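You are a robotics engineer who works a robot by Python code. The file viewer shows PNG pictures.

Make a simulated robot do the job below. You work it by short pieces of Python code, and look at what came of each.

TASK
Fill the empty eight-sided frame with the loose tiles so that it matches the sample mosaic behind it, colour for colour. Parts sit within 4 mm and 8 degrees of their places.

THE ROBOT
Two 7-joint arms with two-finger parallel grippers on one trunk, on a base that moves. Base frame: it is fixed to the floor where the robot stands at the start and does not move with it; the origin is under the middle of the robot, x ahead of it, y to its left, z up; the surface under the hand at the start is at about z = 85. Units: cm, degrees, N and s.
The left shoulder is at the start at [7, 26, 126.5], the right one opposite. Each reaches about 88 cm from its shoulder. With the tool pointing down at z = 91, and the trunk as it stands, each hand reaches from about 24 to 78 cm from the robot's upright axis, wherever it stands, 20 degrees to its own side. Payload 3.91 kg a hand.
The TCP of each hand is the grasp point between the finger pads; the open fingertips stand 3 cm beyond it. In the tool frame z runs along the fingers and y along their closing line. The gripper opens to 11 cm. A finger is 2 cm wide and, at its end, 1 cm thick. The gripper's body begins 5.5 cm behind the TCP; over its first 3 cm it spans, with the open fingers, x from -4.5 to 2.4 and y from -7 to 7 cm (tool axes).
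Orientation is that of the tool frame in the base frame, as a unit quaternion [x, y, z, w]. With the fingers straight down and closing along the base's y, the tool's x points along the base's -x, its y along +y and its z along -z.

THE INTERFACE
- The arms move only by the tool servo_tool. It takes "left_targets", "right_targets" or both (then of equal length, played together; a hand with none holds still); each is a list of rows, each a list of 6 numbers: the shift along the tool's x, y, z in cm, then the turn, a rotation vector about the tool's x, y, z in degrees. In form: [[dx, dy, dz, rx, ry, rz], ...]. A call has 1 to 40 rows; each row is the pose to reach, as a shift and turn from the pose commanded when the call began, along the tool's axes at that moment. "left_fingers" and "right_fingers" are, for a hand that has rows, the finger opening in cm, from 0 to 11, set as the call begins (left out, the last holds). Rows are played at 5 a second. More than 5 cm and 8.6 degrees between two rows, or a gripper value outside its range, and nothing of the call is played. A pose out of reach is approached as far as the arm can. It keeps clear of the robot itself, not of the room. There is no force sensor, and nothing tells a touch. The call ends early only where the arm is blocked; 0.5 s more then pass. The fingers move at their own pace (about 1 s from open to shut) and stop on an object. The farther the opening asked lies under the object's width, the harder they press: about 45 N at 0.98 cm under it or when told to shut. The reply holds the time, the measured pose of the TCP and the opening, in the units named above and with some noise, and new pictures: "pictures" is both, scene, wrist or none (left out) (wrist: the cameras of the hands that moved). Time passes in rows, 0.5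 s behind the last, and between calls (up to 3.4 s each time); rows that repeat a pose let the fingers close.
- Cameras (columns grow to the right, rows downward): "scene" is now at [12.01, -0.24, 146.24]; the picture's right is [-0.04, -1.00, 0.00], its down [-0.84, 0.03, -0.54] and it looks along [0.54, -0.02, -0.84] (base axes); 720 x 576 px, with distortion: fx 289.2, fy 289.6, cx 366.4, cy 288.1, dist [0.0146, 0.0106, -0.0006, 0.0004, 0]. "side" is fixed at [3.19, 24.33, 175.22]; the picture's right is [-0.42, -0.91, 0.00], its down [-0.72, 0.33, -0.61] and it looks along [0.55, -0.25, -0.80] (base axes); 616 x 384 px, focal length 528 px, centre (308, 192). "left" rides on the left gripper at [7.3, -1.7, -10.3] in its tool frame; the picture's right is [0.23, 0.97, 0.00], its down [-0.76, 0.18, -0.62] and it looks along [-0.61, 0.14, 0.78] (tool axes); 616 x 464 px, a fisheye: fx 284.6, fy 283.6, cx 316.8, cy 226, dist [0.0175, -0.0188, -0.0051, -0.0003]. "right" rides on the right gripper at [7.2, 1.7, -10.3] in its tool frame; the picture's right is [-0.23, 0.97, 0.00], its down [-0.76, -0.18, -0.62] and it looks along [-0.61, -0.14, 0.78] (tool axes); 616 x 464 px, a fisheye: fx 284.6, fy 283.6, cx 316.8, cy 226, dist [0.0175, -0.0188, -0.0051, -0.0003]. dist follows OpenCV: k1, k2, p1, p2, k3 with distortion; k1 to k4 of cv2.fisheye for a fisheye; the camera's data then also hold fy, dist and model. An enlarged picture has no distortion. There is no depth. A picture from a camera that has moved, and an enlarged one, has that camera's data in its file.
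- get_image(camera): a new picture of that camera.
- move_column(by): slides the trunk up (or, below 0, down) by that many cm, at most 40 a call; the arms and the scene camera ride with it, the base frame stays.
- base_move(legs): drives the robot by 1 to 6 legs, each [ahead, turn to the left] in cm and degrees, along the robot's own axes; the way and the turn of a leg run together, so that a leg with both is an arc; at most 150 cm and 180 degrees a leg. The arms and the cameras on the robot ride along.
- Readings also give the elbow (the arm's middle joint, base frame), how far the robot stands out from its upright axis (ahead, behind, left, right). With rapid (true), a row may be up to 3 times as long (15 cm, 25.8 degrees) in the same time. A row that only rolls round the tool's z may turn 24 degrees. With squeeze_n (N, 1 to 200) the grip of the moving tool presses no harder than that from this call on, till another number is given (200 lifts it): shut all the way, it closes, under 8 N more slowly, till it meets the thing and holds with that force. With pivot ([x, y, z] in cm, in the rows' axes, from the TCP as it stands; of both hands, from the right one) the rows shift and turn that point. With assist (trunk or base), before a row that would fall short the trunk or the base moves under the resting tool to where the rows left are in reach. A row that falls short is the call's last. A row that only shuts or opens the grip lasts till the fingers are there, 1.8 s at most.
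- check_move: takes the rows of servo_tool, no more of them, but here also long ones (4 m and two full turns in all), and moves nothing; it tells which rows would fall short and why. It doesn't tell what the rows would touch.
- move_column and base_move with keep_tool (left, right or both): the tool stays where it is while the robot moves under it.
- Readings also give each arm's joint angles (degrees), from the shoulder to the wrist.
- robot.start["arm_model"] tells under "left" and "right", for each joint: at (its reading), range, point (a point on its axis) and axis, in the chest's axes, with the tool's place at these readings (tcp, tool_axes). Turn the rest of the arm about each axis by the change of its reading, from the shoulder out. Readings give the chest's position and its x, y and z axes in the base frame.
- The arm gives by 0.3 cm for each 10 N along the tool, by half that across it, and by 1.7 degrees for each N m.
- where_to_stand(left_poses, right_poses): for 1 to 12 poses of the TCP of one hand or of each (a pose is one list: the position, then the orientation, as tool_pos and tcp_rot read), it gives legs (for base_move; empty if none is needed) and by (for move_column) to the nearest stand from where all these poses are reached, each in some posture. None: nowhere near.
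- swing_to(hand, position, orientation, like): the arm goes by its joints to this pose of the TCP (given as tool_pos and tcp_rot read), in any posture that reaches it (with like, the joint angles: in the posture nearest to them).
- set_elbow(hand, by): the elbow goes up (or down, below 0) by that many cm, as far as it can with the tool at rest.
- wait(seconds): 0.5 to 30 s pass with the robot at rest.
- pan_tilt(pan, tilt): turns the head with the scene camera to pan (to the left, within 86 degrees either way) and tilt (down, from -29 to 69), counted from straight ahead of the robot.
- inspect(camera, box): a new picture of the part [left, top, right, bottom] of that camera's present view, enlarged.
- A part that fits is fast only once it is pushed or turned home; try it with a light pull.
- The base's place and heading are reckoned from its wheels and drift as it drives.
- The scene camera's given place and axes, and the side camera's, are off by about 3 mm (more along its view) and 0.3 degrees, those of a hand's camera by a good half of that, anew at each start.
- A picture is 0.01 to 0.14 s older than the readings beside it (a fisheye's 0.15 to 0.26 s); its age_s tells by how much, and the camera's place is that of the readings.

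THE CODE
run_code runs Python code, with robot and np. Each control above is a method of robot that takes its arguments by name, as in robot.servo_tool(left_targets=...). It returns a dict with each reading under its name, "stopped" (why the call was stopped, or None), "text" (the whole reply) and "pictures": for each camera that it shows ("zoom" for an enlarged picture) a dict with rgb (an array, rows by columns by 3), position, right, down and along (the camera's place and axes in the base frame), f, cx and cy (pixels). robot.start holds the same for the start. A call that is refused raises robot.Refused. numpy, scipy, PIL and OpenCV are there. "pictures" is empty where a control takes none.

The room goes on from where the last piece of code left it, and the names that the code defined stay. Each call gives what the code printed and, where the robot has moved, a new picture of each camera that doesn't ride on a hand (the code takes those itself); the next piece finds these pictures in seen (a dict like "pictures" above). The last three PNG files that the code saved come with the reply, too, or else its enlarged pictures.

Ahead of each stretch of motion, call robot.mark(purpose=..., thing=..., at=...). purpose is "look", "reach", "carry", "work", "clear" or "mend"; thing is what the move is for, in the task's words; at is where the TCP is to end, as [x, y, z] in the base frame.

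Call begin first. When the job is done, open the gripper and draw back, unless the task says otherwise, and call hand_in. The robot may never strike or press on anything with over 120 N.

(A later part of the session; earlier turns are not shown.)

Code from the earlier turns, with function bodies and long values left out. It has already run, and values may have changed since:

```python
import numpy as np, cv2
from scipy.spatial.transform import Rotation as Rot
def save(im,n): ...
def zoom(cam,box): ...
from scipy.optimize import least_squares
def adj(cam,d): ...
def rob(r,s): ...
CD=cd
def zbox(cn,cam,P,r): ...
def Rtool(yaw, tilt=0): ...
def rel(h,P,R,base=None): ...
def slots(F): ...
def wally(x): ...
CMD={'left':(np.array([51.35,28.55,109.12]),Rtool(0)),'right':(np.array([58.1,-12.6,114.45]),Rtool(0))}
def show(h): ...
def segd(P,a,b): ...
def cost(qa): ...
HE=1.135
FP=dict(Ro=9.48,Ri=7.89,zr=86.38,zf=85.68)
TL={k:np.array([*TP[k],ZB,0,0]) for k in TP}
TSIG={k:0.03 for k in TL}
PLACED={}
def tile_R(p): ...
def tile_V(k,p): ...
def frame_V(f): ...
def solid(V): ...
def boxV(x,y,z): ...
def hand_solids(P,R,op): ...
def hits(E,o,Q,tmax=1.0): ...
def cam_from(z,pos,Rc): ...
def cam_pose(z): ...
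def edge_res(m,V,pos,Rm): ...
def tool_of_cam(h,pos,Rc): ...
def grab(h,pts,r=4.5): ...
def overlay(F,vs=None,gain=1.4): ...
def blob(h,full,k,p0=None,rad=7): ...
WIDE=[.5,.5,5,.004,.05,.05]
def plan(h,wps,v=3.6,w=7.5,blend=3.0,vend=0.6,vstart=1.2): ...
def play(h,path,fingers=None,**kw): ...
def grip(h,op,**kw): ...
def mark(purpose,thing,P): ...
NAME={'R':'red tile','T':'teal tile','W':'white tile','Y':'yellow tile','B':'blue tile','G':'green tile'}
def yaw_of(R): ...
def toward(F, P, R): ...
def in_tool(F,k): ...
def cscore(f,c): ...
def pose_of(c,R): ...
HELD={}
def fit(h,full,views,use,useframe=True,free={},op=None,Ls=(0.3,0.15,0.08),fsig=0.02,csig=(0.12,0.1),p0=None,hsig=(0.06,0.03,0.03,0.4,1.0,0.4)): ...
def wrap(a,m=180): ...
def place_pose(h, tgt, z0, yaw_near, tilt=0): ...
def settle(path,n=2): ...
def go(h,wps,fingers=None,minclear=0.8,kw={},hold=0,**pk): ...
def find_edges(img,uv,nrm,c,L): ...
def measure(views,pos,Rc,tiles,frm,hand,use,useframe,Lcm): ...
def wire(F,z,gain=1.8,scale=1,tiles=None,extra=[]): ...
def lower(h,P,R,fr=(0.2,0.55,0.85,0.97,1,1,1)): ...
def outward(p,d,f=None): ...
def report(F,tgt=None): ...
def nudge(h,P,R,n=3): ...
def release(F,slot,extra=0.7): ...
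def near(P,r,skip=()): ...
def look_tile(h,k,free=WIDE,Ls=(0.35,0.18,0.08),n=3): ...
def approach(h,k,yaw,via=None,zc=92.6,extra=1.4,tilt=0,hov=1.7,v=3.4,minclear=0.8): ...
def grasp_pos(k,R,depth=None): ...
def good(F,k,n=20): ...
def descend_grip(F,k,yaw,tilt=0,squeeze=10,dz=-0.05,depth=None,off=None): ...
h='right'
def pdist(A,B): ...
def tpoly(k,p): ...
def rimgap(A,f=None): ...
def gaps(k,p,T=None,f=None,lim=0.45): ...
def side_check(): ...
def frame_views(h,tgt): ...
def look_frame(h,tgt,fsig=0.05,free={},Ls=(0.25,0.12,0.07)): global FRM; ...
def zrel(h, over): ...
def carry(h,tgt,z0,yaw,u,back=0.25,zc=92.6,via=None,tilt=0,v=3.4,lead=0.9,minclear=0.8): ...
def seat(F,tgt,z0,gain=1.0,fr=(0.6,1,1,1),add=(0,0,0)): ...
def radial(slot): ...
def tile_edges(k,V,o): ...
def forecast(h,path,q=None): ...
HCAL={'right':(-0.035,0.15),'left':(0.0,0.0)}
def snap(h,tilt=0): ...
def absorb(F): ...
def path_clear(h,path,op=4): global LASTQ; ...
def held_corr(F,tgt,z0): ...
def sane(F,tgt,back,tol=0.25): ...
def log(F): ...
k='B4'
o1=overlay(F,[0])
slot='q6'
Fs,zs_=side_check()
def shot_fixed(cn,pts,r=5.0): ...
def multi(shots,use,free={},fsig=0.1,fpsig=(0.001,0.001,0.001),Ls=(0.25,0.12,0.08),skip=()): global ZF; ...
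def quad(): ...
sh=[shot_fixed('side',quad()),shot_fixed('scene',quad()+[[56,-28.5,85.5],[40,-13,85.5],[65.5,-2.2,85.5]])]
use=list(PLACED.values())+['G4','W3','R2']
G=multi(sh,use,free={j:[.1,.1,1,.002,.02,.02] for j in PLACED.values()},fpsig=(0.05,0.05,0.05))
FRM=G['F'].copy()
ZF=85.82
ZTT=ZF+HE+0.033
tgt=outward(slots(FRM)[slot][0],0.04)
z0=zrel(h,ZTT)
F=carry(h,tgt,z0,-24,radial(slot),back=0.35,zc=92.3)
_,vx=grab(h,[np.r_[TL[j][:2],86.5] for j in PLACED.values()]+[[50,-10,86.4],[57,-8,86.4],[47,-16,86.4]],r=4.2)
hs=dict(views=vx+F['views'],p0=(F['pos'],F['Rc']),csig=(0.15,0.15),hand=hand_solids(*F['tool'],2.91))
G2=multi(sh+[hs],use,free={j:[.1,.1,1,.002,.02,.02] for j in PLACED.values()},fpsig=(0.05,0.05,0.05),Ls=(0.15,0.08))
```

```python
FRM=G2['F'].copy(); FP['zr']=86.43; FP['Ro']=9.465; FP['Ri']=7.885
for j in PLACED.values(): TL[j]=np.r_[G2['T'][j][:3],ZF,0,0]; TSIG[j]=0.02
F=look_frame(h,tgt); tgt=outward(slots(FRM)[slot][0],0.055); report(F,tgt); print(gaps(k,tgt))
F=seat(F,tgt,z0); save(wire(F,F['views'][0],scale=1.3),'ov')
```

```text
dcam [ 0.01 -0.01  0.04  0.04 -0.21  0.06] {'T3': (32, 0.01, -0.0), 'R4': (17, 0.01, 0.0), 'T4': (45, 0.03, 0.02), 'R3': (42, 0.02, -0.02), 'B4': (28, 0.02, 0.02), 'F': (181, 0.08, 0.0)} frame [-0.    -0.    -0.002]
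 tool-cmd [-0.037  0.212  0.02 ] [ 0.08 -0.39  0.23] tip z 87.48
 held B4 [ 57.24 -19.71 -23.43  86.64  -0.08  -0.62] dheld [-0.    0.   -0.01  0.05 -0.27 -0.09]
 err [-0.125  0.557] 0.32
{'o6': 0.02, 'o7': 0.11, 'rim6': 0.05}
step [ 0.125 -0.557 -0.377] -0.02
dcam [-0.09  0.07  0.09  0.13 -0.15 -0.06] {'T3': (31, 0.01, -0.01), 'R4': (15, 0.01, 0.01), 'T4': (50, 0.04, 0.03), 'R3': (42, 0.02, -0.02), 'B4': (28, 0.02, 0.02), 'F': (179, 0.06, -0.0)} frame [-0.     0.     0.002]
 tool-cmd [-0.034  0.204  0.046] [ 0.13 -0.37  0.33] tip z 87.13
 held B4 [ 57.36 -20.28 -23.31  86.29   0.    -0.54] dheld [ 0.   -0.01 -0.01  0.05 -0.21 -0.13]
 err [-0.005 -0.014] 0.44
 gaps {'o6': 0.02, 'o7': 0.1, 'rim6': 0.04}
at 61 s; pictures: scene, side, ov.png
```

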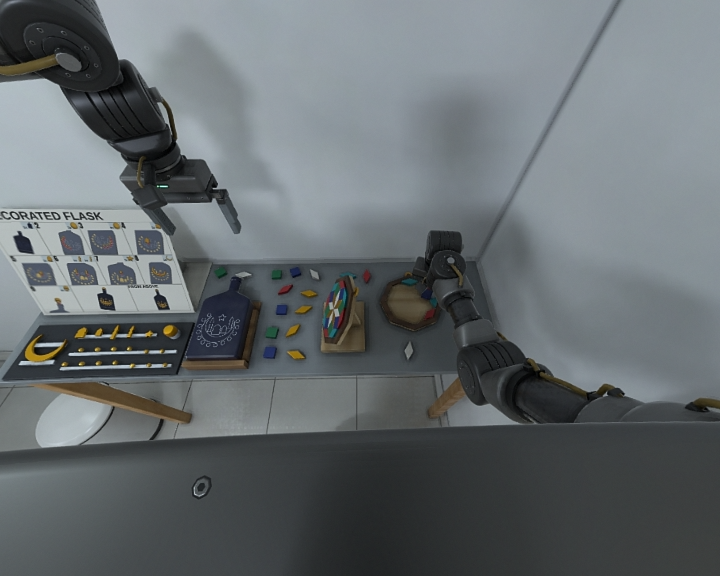

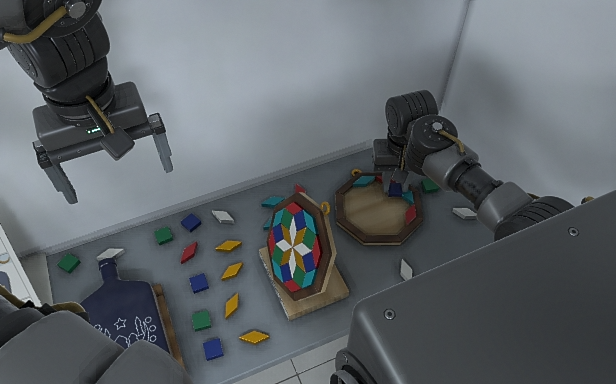

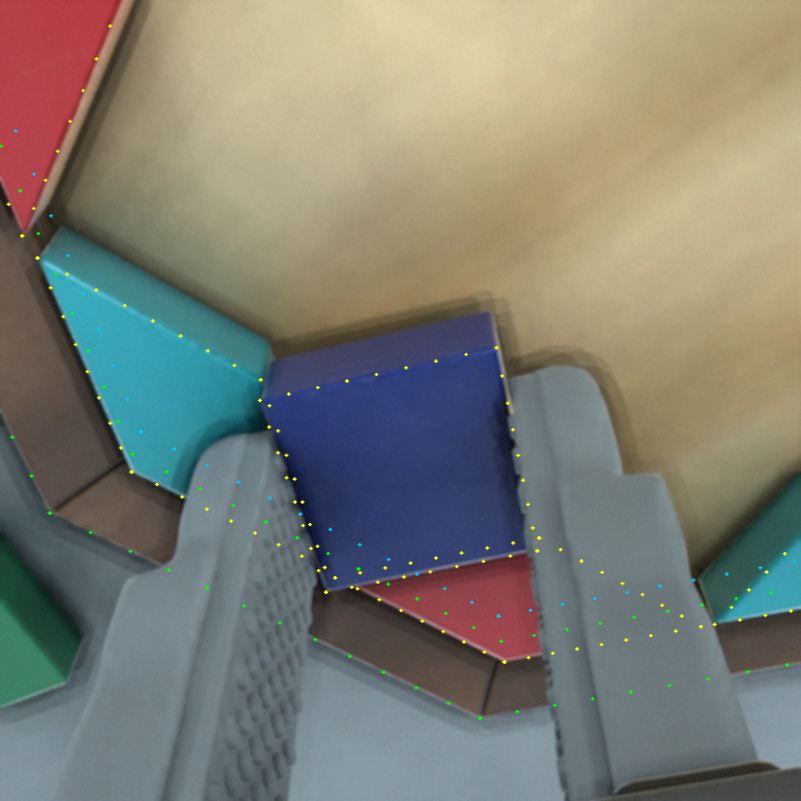

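```python
def landed(h,k,slot):
    F=look_frame(h,TL[k][:3],free={k:[.1,.1,1.5,.002,.02,.02]},Ls=(0.15,0.08)); d=F['T'][k]-TL[k]
    print('landed',k,d[:3].round(2),F['stat'].get(k),'vs slot',(F['T'][k][:2]-slots(FRM)[slot][0][:2]).round(2),gaps(k,F['T'][k],F['T'])); absorb(F); TSIG[k]=0.03; return F
absorb(F); release(F,slot); F=landed(h,k,slot); o1=wire(F,F['views'][0])
k='G4'; F=approach(h,k,-12.75,extra=0.95,zc=91.8); save(np.hstack([o1,overlay(F,[0])]),'ov')
```

```text
landed B4 [0.   0.04 0.14] (56, 0.08, 0.05) vs slot [ 0.01 -0.03] {'o6': 0.07, 'o7': 0.12, 'rim6': 0.07}
t 64.0 right [ 56.25 -28.54  90.18] err [ 0.22 -0.05 -0.08] [ 0.11 -0.01  0.01] open 3.84 q [23.8, 1.2, 0.9, 72.3, 8.1, -96.2, 3.5] elbow [25.11, -26.78, 109.04] chest [0.09, 0.02, 142.36] out [60.9, 28.4, 54.5, 34.6]
dcam [ 0.07 -0.09 -0.3   0.04 -0.01 -0.05] {'G4': (56, 0.06, 0.04), 'W4': (56, 0.05, 0.05), 'F': (9, 0.08, -0.07)} frame [-0.02  -0.002 -0.114]
 tool-cmd [ 0.114 -0.142 -0.177] [ 0.15 -0.06  0.01] tip z 87.08
 tile moved [-0.06 -0.06 -0.24]
at 64 s; pictures: scene, side, ov.png
```

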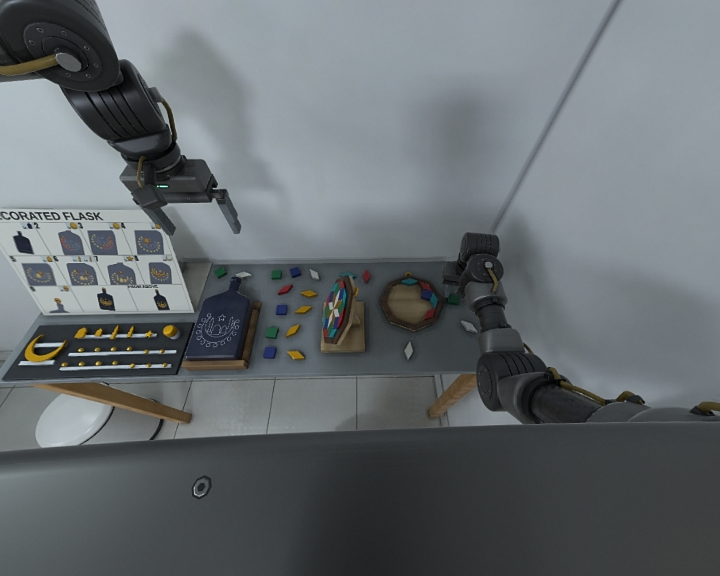

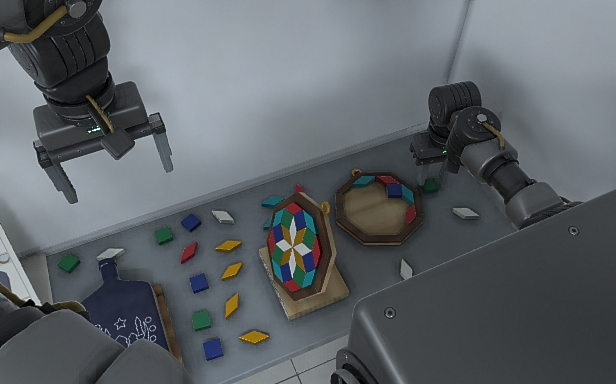

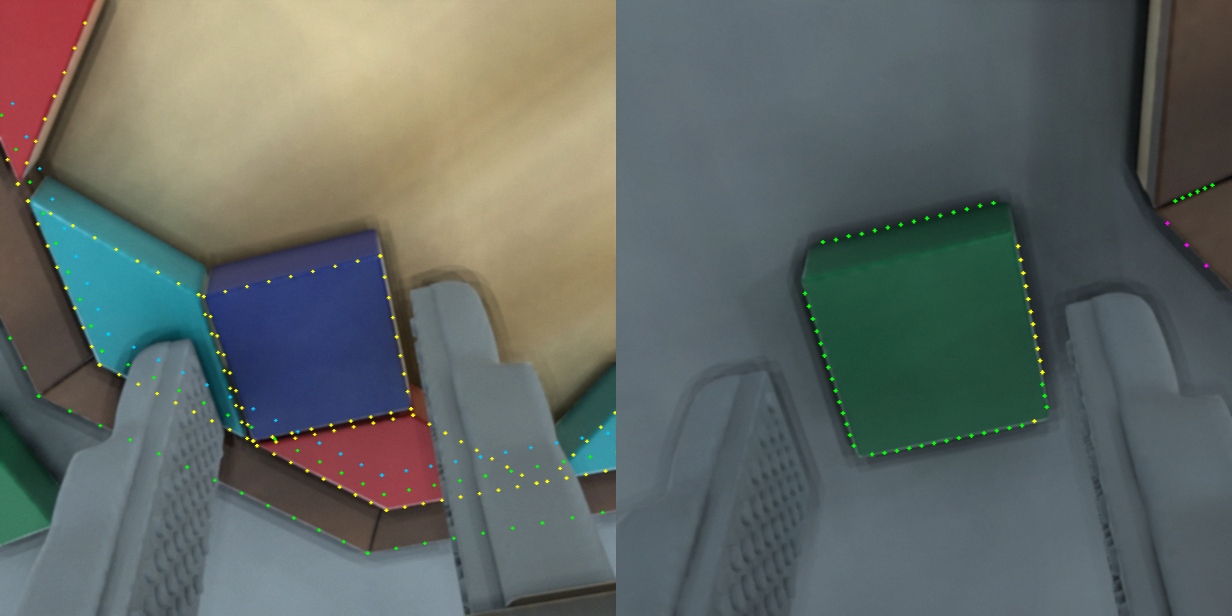

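```python
F=descend_grip(F,k,-12.75,dz=-0.03); snap(h)
slot='q7'; tgt=outward(slots(FRM)[slot][0],0.06); z0=zrel(h,ZTT); print(z0,gaps(k,tgt))
F=carry(h,tgt,z0,21,radial(slot)+[0,-0.3],back=0.35,zc=92,v=2.6); absorb(F)
if sane(F,tgt,0.4): F=seat(F,tgt,z0)
save(wire(F,F['views'][0],scale=1.3),'ov')
```

```text
t 66.4 right [ 55.76 -28.46  88.6 ] err [-0.1  -0.05 -0.11] [ 0.15 -0.06  0.25] open 2.87 q [23.3, 1.0, 1.0, 70.2, 8.0, -93.5, 3.5] elbow [25.05, -26.61, 108.92] chest [0.07, 0.02, 142.36] out [60.6, 28.4, 54.5, 34.5]
dcam [ 0.11 -0.14 -0.08  0.02 -0.06 -0.03] {'G4': (29, 0.07, -0.04), 'W4': (56, 0.07, 0.07), 'F': (4, 0.06, -0.06)} frame [-0.012  0.    -0.07 ]
 tool-cmd [ 0.009 -0.125 -0.136] [ 0.21 -0.14  0.18] tip z 85.57
 in hand [-0.083 -0.008  3.166] [-0.09 -0.07  0.09] depth 0.44
86.37443629455342 {'o7': 0.1, 'o0': 0.08, 'q6': 0.15, 'rim7': 0.05}
t 69.1 right [ 59.8  -17.46  90.56] err [-0.03 -0.17  0.1 ] [-0.15  0.2  -0.33] open 2.87 q [31.6, -4.6, -7.4, 59.6, -3.4, -91.7, -8.8] elbow [29.31, -22.26, 112.07] chest [0.08, 0.02, 142.36] out [64.7, 28.4, 54.5, 32.3]
dcam [-0.01  0.19  0.07  0.18 -0.17 -0.01] {'T4': (16, 0.02, -0.0), 'R4': (19, 0.03, 0.02), 'B4': (56, 0.05, -0.04), 'T3': (42, 0.03, 0.02), 'R3': (16, 0.01, 0.0), 'G4': (28, 0.03, 0.03), 'F': (184, 0.09, -0.01)} frame [0.001 0.001 0.002]
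 tool-cmd [-0.03  -0.031  0.141] [ 0.13  0.22 -0.21] tip z 87.60
 held G4 [ 59.88 -17.3   21.    86.88   0.29  -0.15] dheld [-0.01  0.   -0.01 -0.01 -0.41  0.04]
 err [-0.354  0.23 ] -0.25
 gaps {'o7': 0.43, 'o0': 0.31, 'q6': 0.19}
step [ 0.354 -0.23  -0.502] 0.0
dcam [-0.06 -0.04 -0.01  0.2  -0.05  0.03] {'T4': (14, 0.02, 0.01), 'R4': (17, 0.02, 0.02), 'B4': (56, 0.06, -0.02), 'T3': (42, 0.02, -0.0), 'R3': (15, 0.03, -0.02), 'G4': (28, 0.03, 0.03), 'F': (182, 0.08, -0.01)} frame [0. 0. 0.]
 tool-cmd [-0.082  0.07   0.173] [ 0.11  0.1  -0.25] tip z 87.13
 held G4 [ 60.19 -17.42  20.99  86.41   0.28  -0.37] dheld [-0.01  0.01 -0.01  0.01 -0.5   0.01]
 err [-0.044  0.101] -0.26
 gaps {'o7': 0.2, 'o0': 0.07, 'q6': 0.2, 'rim7': 0.13}
at 70 s; pictures: scene, side, ov.png
```

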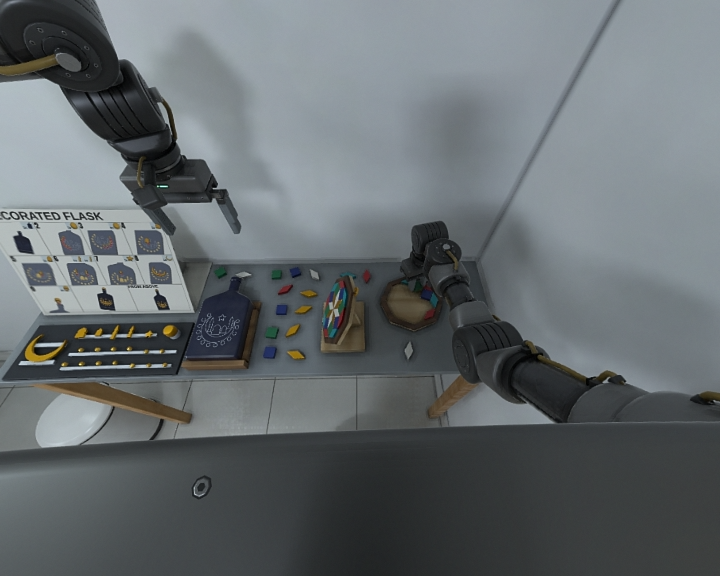

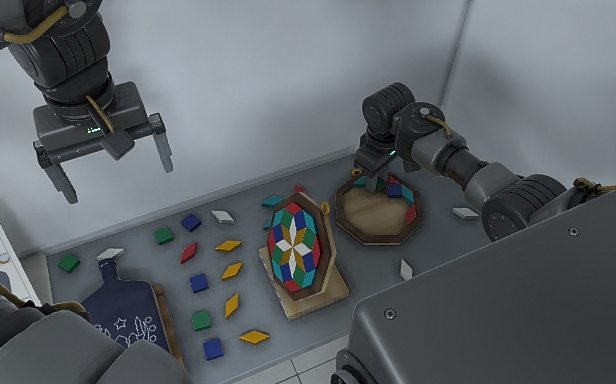

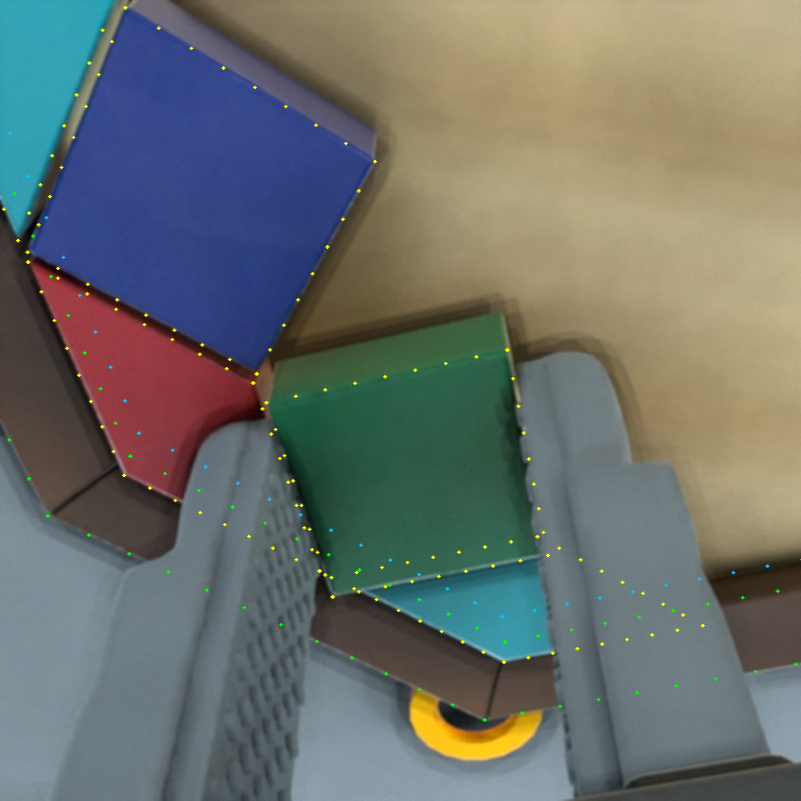

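```python
def finish(F,tgt,tol=0.05,n=3,z0=None):
    h=F['h']; k=HELD[h][0]
    for i in range(n):
        e=F['T'][k][:2]-tgt[:2]
        if np.linalg.norm(e)<tol: break
        F=seat(F,tgt,F['T'][k][3] if z0 is None else z0,fr=(1,1,1))
        if np.linalg.norm(F['T'][k][:2]-tgt[:2]-e)<0.3*np.linalg.norm(e) and min(gaps(k,F['T'][k],F['T']).values(),default=1)<0.045: print('contact'); break
    return F
F=finish(F,tgt); e=np.linalg.norm(F['T'][k][:2]-tgt[:2])
if e<0.07:
    absorb(F); release(F,slot); F=landed(h,k,slot); o1=wire(F,F['views'][0])
    k='W4'; F=approach(h,k,21.9,zc=92); save(np.hstack([o1,overlay(F,[0])]),'ov')
```

```text
step [ 0.044 -0.101  0.   ] 0.0
dcam [-0.03 -0.   -0.03  0.12 -0.04 -0.08] {'T4': (14, 0.02, 0.02), 'R4': (17, 0.02, 0.02), 'B4': (56, 0.07, -0.03), 'T3': (42, 0.02, -0.01), 'R3': (15, 0.03, 0.0), 'G4': (28, 0.03, 0.03), 'F': (181, 0.07, 0.0)} frame [0.    0.001 0.004]
 tool-cmd [-0.128  0.108  0.17 ] [ 0.17  0.08 -0.21] tip z 87.13
 held G4 [ 60.19 -17.49  21.01  86.4    0.32  -0.31] dheld [-0.01  0.   -0.01  0.   -0.42  0.02]
 err [-0.048  0.038] -0.23
 gaps {'o7': 0.15, 'o0': 0.1, 'q6': 0.14, 'rim7': 0.1}
step [ 0.048 -0.038  0.   ] 0.0
dcam [-0.01 -0.03 -0.05  0.12 -0.06 -0.07] {'T4': (14, 0.01, 0.0), 'R4': (17, 0.03, 0.02), 'B4': (56, 0.08, -0.05), 'T3': (42, 0.02, -0.0), 'R3': (14, 0.03, -0.01), 'G4': (28, 0.03, 0.03), 'F': (182, 0.07, -0.0)} frame [0.    0.    0.003]
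 tool-cmd [-0.124  0.086  0.163] [ 0.14  0.1  -0.19] tip z 87.12
 held G4 [ 60.23 -17.55  21.    86.4    0.29  -0.23] dheld [-0.01  0.   -0.01 -0.02 -0.36  0.06]
 err [ 0.001 -0.025] -0.25
 gaps {'o7': 0.07, 'o0': 0.07, 'q6': 0.14, 'rim7': 0.03}
landed G4 [-0.04  0.03  0.25] (56, 0.14, 0.14) vs slot [ 0.02 -0.02] {'o7': 0.12, 'o0': 0.1, 'q6': 0.12, 'rim7': 0.08}
t 75.6 right [ 46.64 -31.12  90.08] err [-0.08  0.14 -0.18] [0.22 0.04 0.  ] open 3.59 q [9.8, 5.3, -3.7, 92.2, 27.7, -103.3, -46.2] elbow [16.3, -29.21, 105.61] chest [0.02, -0.04, 142.31] out [56.5, 28.4, 54.5, 37.2]
dcam [ 0.   -0.01 -0.24 -0.01  0.03 -0.  ] {'W4': (56, 0.05, 0.04)} frame [0. 0. 0.]
 tool-cmd [-0.127  0.217 -0.385] [ 0.29  0.13 -0.01] tip z 86.88
 tile moved [-0.08  0.11  0.63]
at 76 s; pictures: scene, side, ov.png
```

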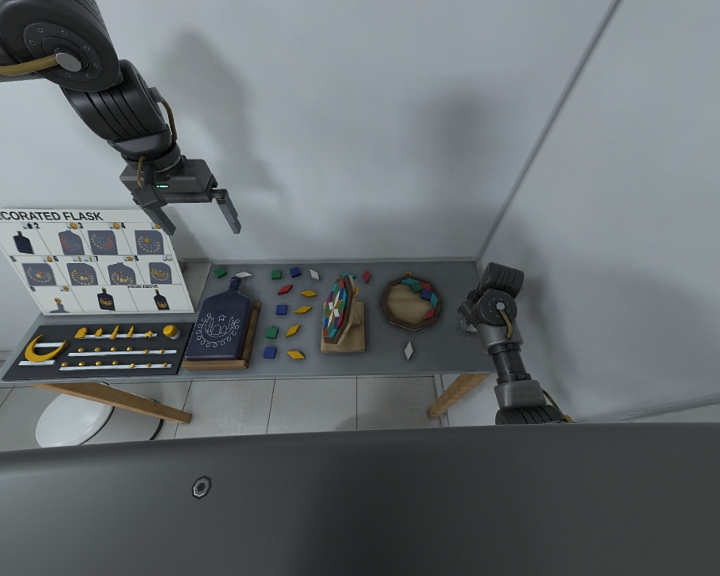

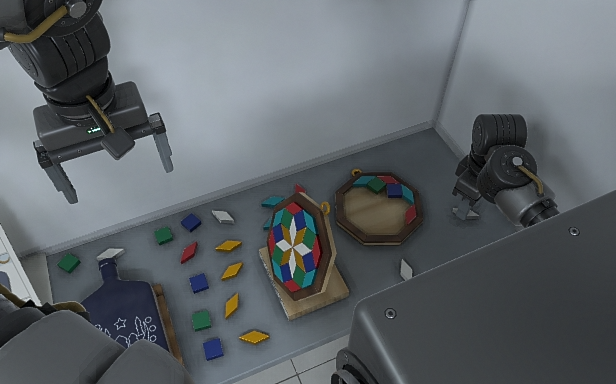

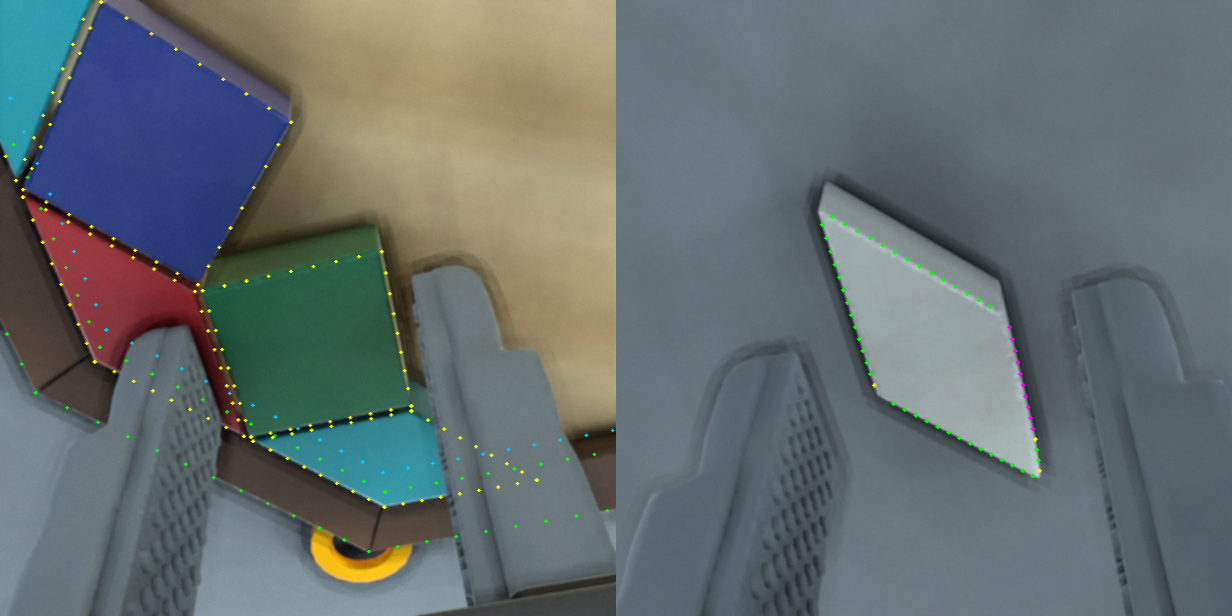

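```python
def tile_edges(k,V,o):
    E=[]
    for i in range(4):
        j=(i+1)%4; nn=np.cross(V[4+i]-V[i],V[j]-V[i]); d=o-(V[i]+V[j])/2; cs=nn@d/np.linalg.norm(nn)/np.linalg.norm(d)
        if cs<-0.01: E.append((i,j))
        elif cs>(0.04 if k[0]=='W' else 0.13): E.append((4+i,4+j))
    return E
_cs=cscore
def cscore(f,c): return 0.25*np.log(f.min(-1)+8) if c=='W' else _cs(f,c)
import inspect as _i
_measure=measure
F=fit(h,F['full'],F['views'],[k],free={k:WIDE},useframe=False); report(F); print((F['T'][k]-TL[k]).round(2)); save(overlay(F,[0]),'ov')
```

```text
dcam [ 0.   -0.01 -0.09 -0.01  0.01 -0.  ] {'W4': (56, 0.02, 0.01)} frame [0. 0. 0.]
 tool-cmd [-0.128  0.216 -0.234] [ 0.28  0.11 -0.01] tip z 87.03
[-0.    0.1   0.46  0.    0.    0.  ]
at 76 s; pictures: ov.png
```

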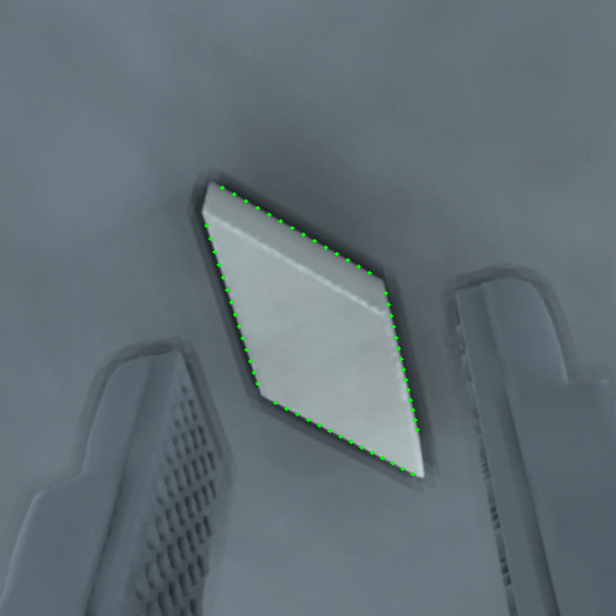

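```python
HCAL['right']=(-0.005,0.05)
F=descend_grip(F,k,21.9,dz=-0.04); snap(h)
slot='s7'; tgt=outward(slots(FRM)[slot][0],0.09); z0=zrel(h,ZTT); print(z0,gaps(k,tgt))
F=carry(h,tgt,z0,-68,radial(slot),back=0.6,zc=92.3); absorb(F)
save(np.hstack([wire(F,F['views'][0]),overlay(F,[0])]),'ov')
```

```text
t 78.9 right [ 46.79 -31.35  88.77] err [-0.06  0.02  0.02] [-0.06  0.05  0.11] open 2.0 q [9.8, 4.5, -2.7, 89.6, 27.1, -100.3, -47.5] elbow [16.36, -28.7, 105.97] chest [0.02, -0.03, 142.31] out [56.6, 28.4, 54.5, 37.4]
dcam [ 0.04  0.09 -0.06  0.01 -0.    0.01] {'W4': (31, 0.02, 0.02)} frame [0. 0. 0.]
 tool-cmd [-0.16   0.142 -0.089] [0.06 0.15 0.1 ] tip z 85.66
 in hand [ 0.053 -0.032  3.255] [22.48  0.22 -0.11] depth 0.35
86.2850084866539 {'o7': 0.13, 'q6': 0.07, 'q7': 0.06}
Traceback (most recent call last):
  File "code67", line 5, in <module>
    F=carry(h,tgt,z0,-68,radial(slot),back=0.6,zc=92.3); absorb(F)
  File "code49", line 36, in carry
    ck=robot.check_move(**{h+'_targets':[[float(v) for v in rel(h,p,R,CMD[h])] for p,R in path]}); assert 'every row is in reach' in ck['text'],ck['text']
                                                                                                          ^^^^^^^^^^^^^^^^^^^^^^^^^^^^^^^^^^^^^
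AssertionError: right hand would fall short: row 2, 3, 4, 5, 6, 7, 8, 9, 10, 11, 12, 13, 14, 15, 16, 17, 18, 19, 20 (row 2: the arm would meet the robot's body; short by 0.6 cm and 1.0 degrees; another posture of the arm reaches the last pose; with assist the robot looks for a place from which the rows are in reach)
at 79 s; pictures: scene, side, 440_zoom.png
```

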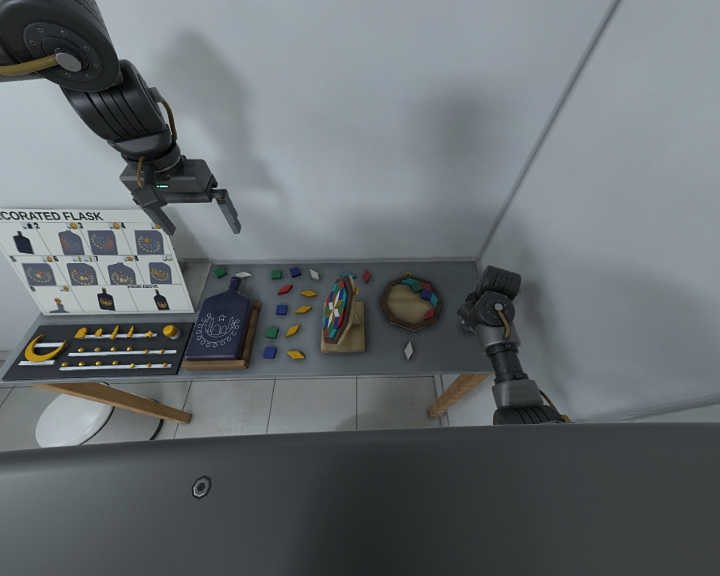

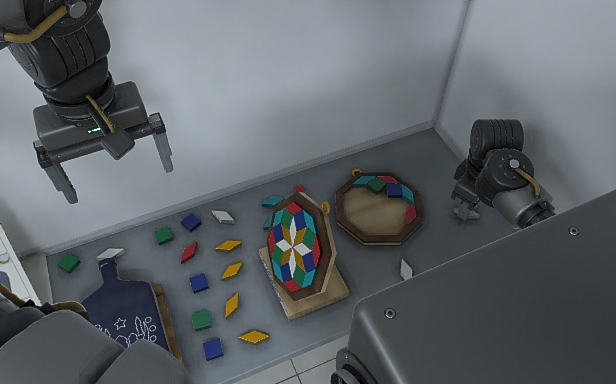

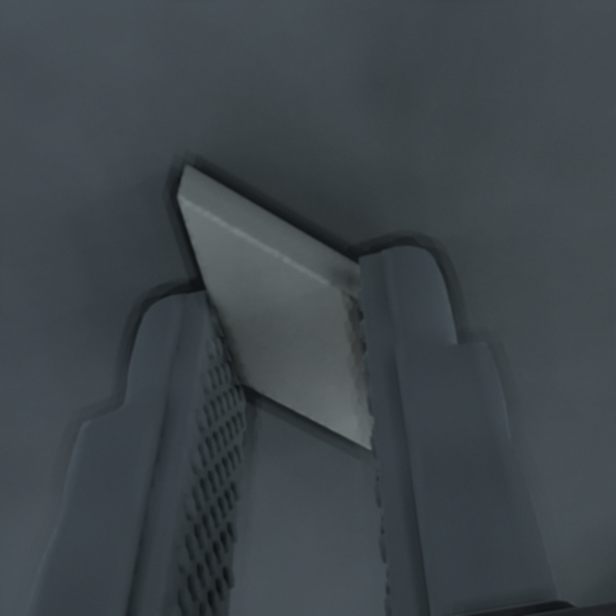

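```python
def reach_ok(h,path):
    ck=robot.check_move(**{h+'_targets':[[float(v) for v in rel(h,p,R,CMD[h])] for p,R in path[:40]]}); return ck['text']
def carry(h,tgt,z0,yaw,u,back=0.25,zc=92.6,via=None,tilt=0,v=3.4,lead=0.9,minclear=0.8,first=None,dry=False,blend=1.8):
    k=HELD[h][0]; Pt,Rt=place_pose(h,tgt,z0,yaw,tilt); d=np.r_[-np.array(u),1.0]; P0,R0=CMD[h]
    Pe=Pt+d*back; Pm=Pt+d*(back+lead)
    path=plan(h,(first or [(np.r_[P0[:2],zc],R0)])+(via or [])+[(np.r_[Pm[:2],zc],Rt),(Pm,Rt)],v=v,blend=blend,vend=0.9)
    path+=[(Pm+(Pe-Pm)*f,Rt) for f in(0.55,0.88,1,1,1)]
    c=path_clear(h,path,3); t=reach_ok(h,path)
    if dry: print(len(path),c,t[:300],LASTQ.round()); return path
    assert min(c.values())>=minclear,c
    assert 'every row is in reach' in t,t
    mark('carry',NAME[k[0]],Pt)
    play(h,path); show(h); F=look_frame(h,tgt); report(F,tgt); print(' gaps',gaps(k,F['T'][k],F['T'])); return F
P0,R0=CMD[h]
for first in ([(P0+[0.5,0,1.2],R0),(np.array([52,-29.5,92.]),Rtool(10))],[(P0+[1.5,0,1.0],R0),(np.array([53,-29.5,92.]),Rtool(0))]):
    _=carry(h,tgt,z0,-68,radial(slot),back=0.6,zc=92.0,first=first,dry=True)
```

```text
20 {'back': 9.8, 'right': 3.2, 'sample': 7.5, 'flask': 38.2, 'card': 55.1, 'elbow': 4.0, 'j5': 7.3, 'fore': 6.3} right hand would fall short: row 4, 5, 6, 7, 8, 9, 10, 11, 12, 13, 14, 15, 16, 17, 18, 19, 20 (row 4: the arm would meet the robot's body; short by 1.3 cm and 7.0 degrees; another posture of the arm reaches the last pose; with assist the robot looks for a place from which the rows are in reach) [ 32.  -9. -16.  57.  61. -91.  26.]
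20 {'back': 9.8, 'right': 3.1, 'sample': 7.5, 'flask': 38.2, 'card': 55.1, 'elbow': 4.3, 'j5': 7.2, 'fore': 6.3} right hand would fall short: row 5, 6, 7, 8, 9, 10, 11, 12, 13, 14, 15, 16, 17, 18, 19, 20 (row 5: the arm would meet the robot's body; short by 1.3 cm and 7.0 degrees; another posture of the arm reaches the last pose; with assist the robot looks for a place from which the rows are in reach) [ 32.  -9. -16.  57.  62. -91.  25.]
at 79 s; pictures: scene, side
```

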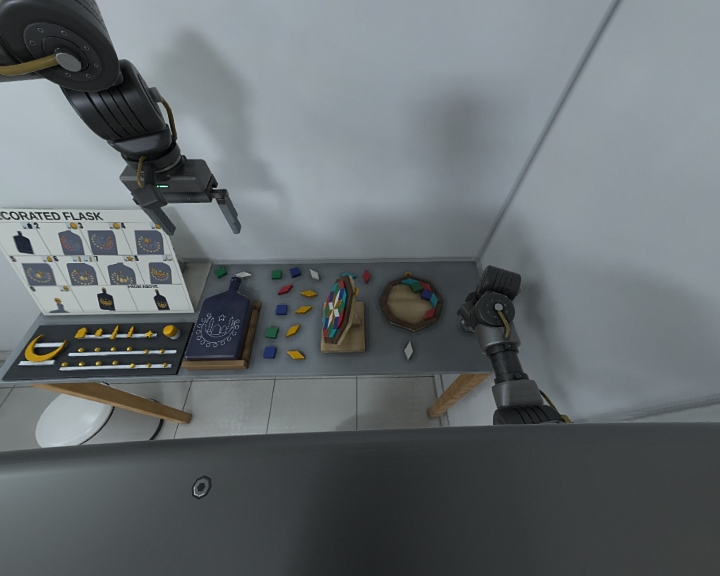

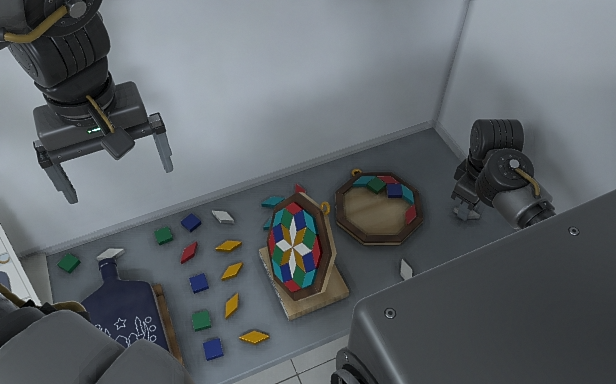

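```python
for d,y in [((0,0,1),22.5),((0,0,2),22.5),((0,0,3),22.5),((6,0,2),22.5),((10,0,3.3),22.5),((0,0,1),0),((0,0,1),45),((6,0,2),0),((10,8,3.3),22.5),((10,14,3.3),22.5),((10,14,3.3),66),((10,14,3.3),111),((10,14,3.3),-20)]:
    path=plan(h,[(P0+np.array(d),Rtool(y))]); t=reach_ok(h,path); fc=forecast(h,path)
    import re; m=re.search(r'row (\d+):',t); i=int(m.group(1))-1 if m else -1
    print(d,y,len(path),'OK' if 'every' in t else 'row %d'%(i+1),fc[i][0].round())
save(np.zeros((8,8,3),np.uint8),'n')
```

```text
(0, 0, 1) 22.5 2 OK [  10.    5.   -3.   91.   27. -102.  -47.]
(0, 0, 2) 22.5 2 OK [  10.    6.   -4.   93.   27. -104.  -46.]
(0, 0, 3) 22.5 3 OK [  10.    7.   -5.   94.   27. -106.  -46.]
(6, 0, 2) 22.5 4 OK [  19.    4.   -2.   80.   26. -100.  -47.]
(10, 0, 3.3) 22.5 6 OK [ 26.   3.  -2.  72.  25. -99. -47.]
(0, 0, 1) 0 6 OK [  11.    6.   -7.   90.   36. -103.  -30.]
(0, 0, 1) 45 6 OK [  10.    4.    0.   92.   18. -102.  -64.]
(6, 0, 2) 0 6 OK [  20.    4.   -5.   79.   35. -100.  -31.]
(10, 8, 3.3) 22.5 7 OK [ 26.  -1. -10.  72.  27. -99. -40.]
(10, 14, 3.3) 22.5 8 OK [ 27.  -4. -16.  70.  28. -98. -34.]
(10, 14, 3.3) 66 9 OK [ 26.  -4. -12.  72.  11. -98. -64.]
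(10, 14, 3.3) 111 15 OK [ 26.  -5.  -7.  72.  -8. -98. -95.]
(10, 14, 3.3) -20 9 OK [ 29.  -5. -20.  66.  46. -98.  -6.]
at 79 s; pictures: scene, side, n.png
```

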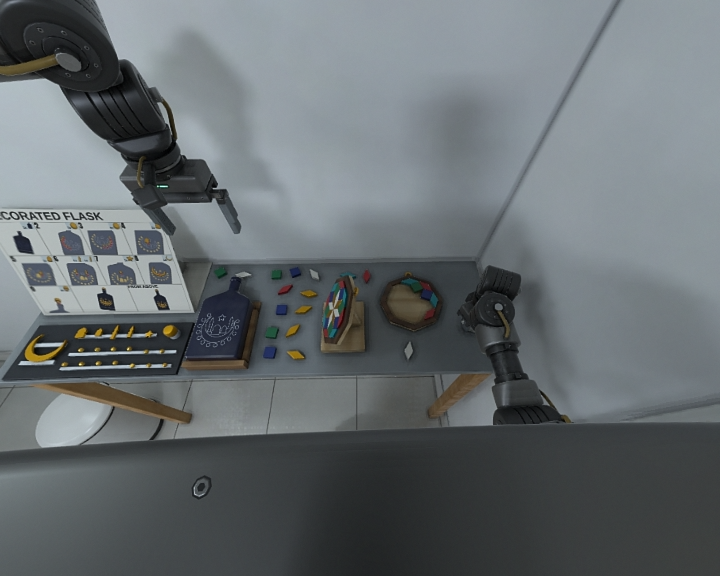

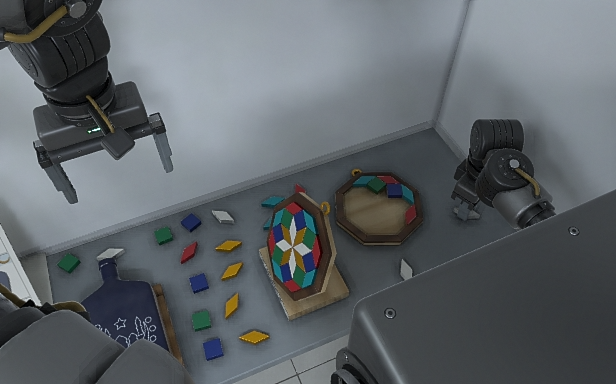

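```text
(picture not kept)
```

```python
first=[(P0+[0.3,0,2.0],R0),(P0+[4,4,3.3],Rtool(45))]
_=carry(h,tgt,z0,111,radial(slot),back=0.6,zc=92.0,first=first,dry=True)
F=carry(h,tgt,z0,111,radial(slot),back=0.6,zc=92.0,first=first); absorb(F)
save(np.hstack([wire(F,F['views'][0]),overlay(F,[0])]),'ov')
```

```text
20 {'back': 9.8, 'right': 3.2, 'sample': 12.7, 'flask': 42.2, 'card': 60.4, 'elbow': 3.8, 'j5': 7.1, 'fore': 12.8} every row is in reach [ 26.  -5.  -8.  69.  -7. -95. -96.]
t 83.0 right [ 57.08 -16.9   90.69] err [ 0.05  0.13 -0.02] [-0.03 -0.25 -0.01] open 2.0 q [26.2, -4.5, -7.2, 69.0, -9.2, -95.3, -93.5] elbow [26.33, -22.58, 109.69] chest [0.05, -0.02, 142.31] out [63.1, 28.4, 54.5, 32.3]
dcam [-0.06 -0.13  0.    0.09  0.05  0.07] {'G4': (25, 0.08, 0.03), 'B4': (28, 0.02, 0.0), 'R4': (42, 0.04, 0.03), 'T4': (42, 0.07, 0.05), 'T3': (42, 0.03, 0.01), 'R3': (56, 0.08, 0.02), 'W4': (32, 0.03, 0.03), 'F': (118, 0.06, -0.02)} frame [-0.001  0.    -0.001]
 tool-cmd [-0.062  0.143  0.015] [-0.03 -0.14 -0.01] tip z 87.72
 held W4 [ 57.03 -16.93 133.69  86.91   0.05   0.03] dheld [ 0.01 -0.03 -0.01 -0.13 -0.13  0.05]
 err [-0.439  0.571] -0.06
 gaps {'q6': 0.41, 'q7': 0.33}
at 83 s; pictures: scene, side, ov.png
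```

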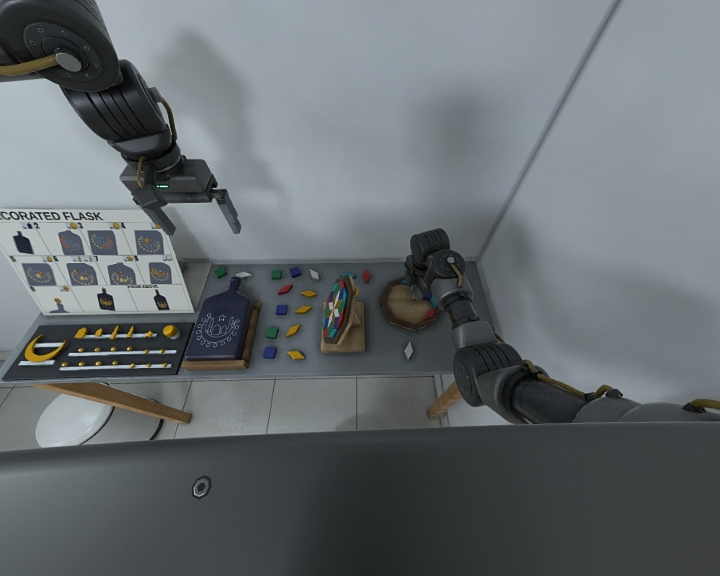

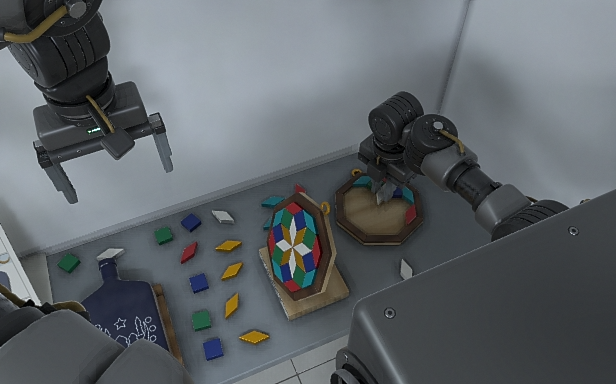

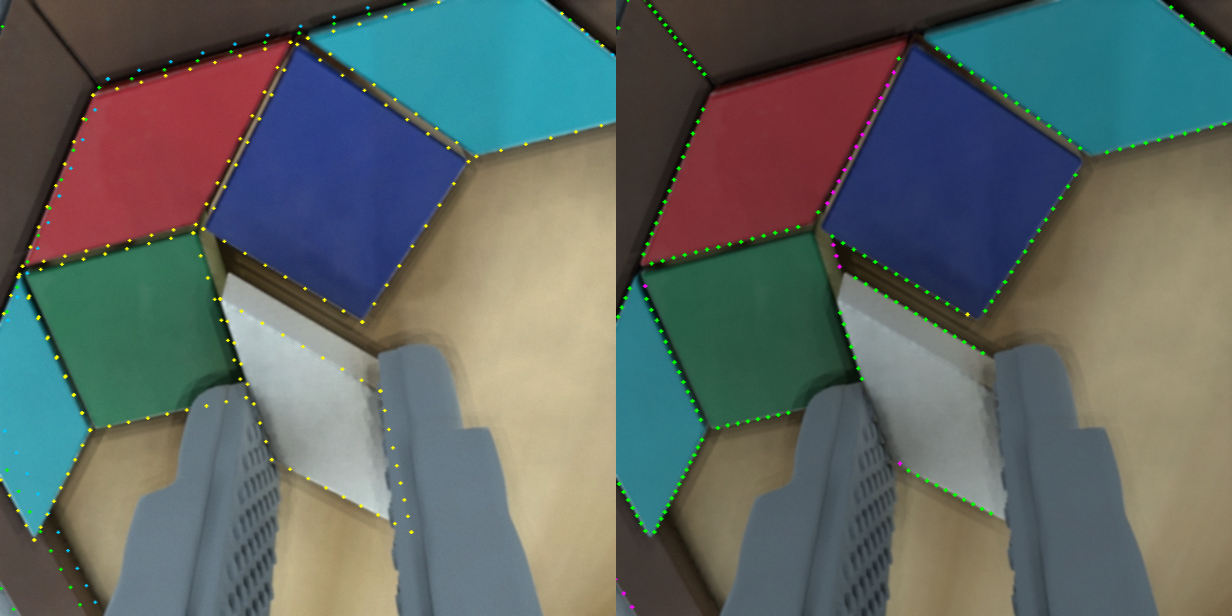

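```python
print(gaps(k,tgt)); F=seat(F,tgt,z0); F=finish(F,tgt,tol=0.06,n=1); save(wire(F,F['views'][0],scale=1.3),'ov')
```

```text
{'o7': 0.13, 'q6': 0.06, 'q7': 0.12}
step [ 0.439 -0.571 -0.628] 0.0
dcam [ 0.01 -0.05 -0.17  0.07  0.04  0.  ] {'B4': (9, 0.03, 0.0), 'G4': (14, 0.04, 0.0), 'R4': (42, 0.04, 0.02), 'T4': (42, 0.05, 0.04), 'T3': (28, 0.04, -0.0), 'R3': (41, 0.05, -0.02), 'W4': (18, 0.02, 0.02), 'F': (118, 0.05, -0.02)} frame [-0.  0. -0.]
 tool-cmd [-0.019  0.006  0.017] [-0.01 -0.07  0.02] tip z 87.10
 held W4 [ 57.5  -17.62 133.82  86.28  -0.03  -0.04] dheld [-0.01 -0.02 -0.01 -0.04  0.01 -0.05]
 err [ 0.027 -0.116] 0.07
 gaps {'o7': 0.05, 'q6': -0.03, 'q7': 0.14}
step [-0.027  0.116  0.   ] 0.0
dcam [ 0.16 -0.12 -0.12  0.08  0.02  0.07] {'B4': (10, 0.05, 0.02), 'G4': (14, 0.05, 0.0), 'R4': (42, 0.04, 0.02), 'T4': (42, 0.05, 0.04), 'T3': (28, 0.03, 0.01), 'R3': (42, 0.05, -0.04), 'W4': (18, 0.03, 0.02), 'F': (118, 0.06, -0.02)} frame [-0.     0.    -0.002]
 tool-cmd [-0.036 -0.055  0.02 ] [-0.06 -0.18 -0.04] tip z 87.10
 held W4 [ 57.46 -17.57 133.77  86.28  -0.09  -0.14] dheld [-0.01 -0.02 -0.01 -0.04  0.02 -0.06]
 err [-0.012 -0.063] 0.02
 gaps {'o7': 0.11, 'q6': 0.0, 'q7': 0.15}
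at 85 s; pictures: scene, side, ov.png
```

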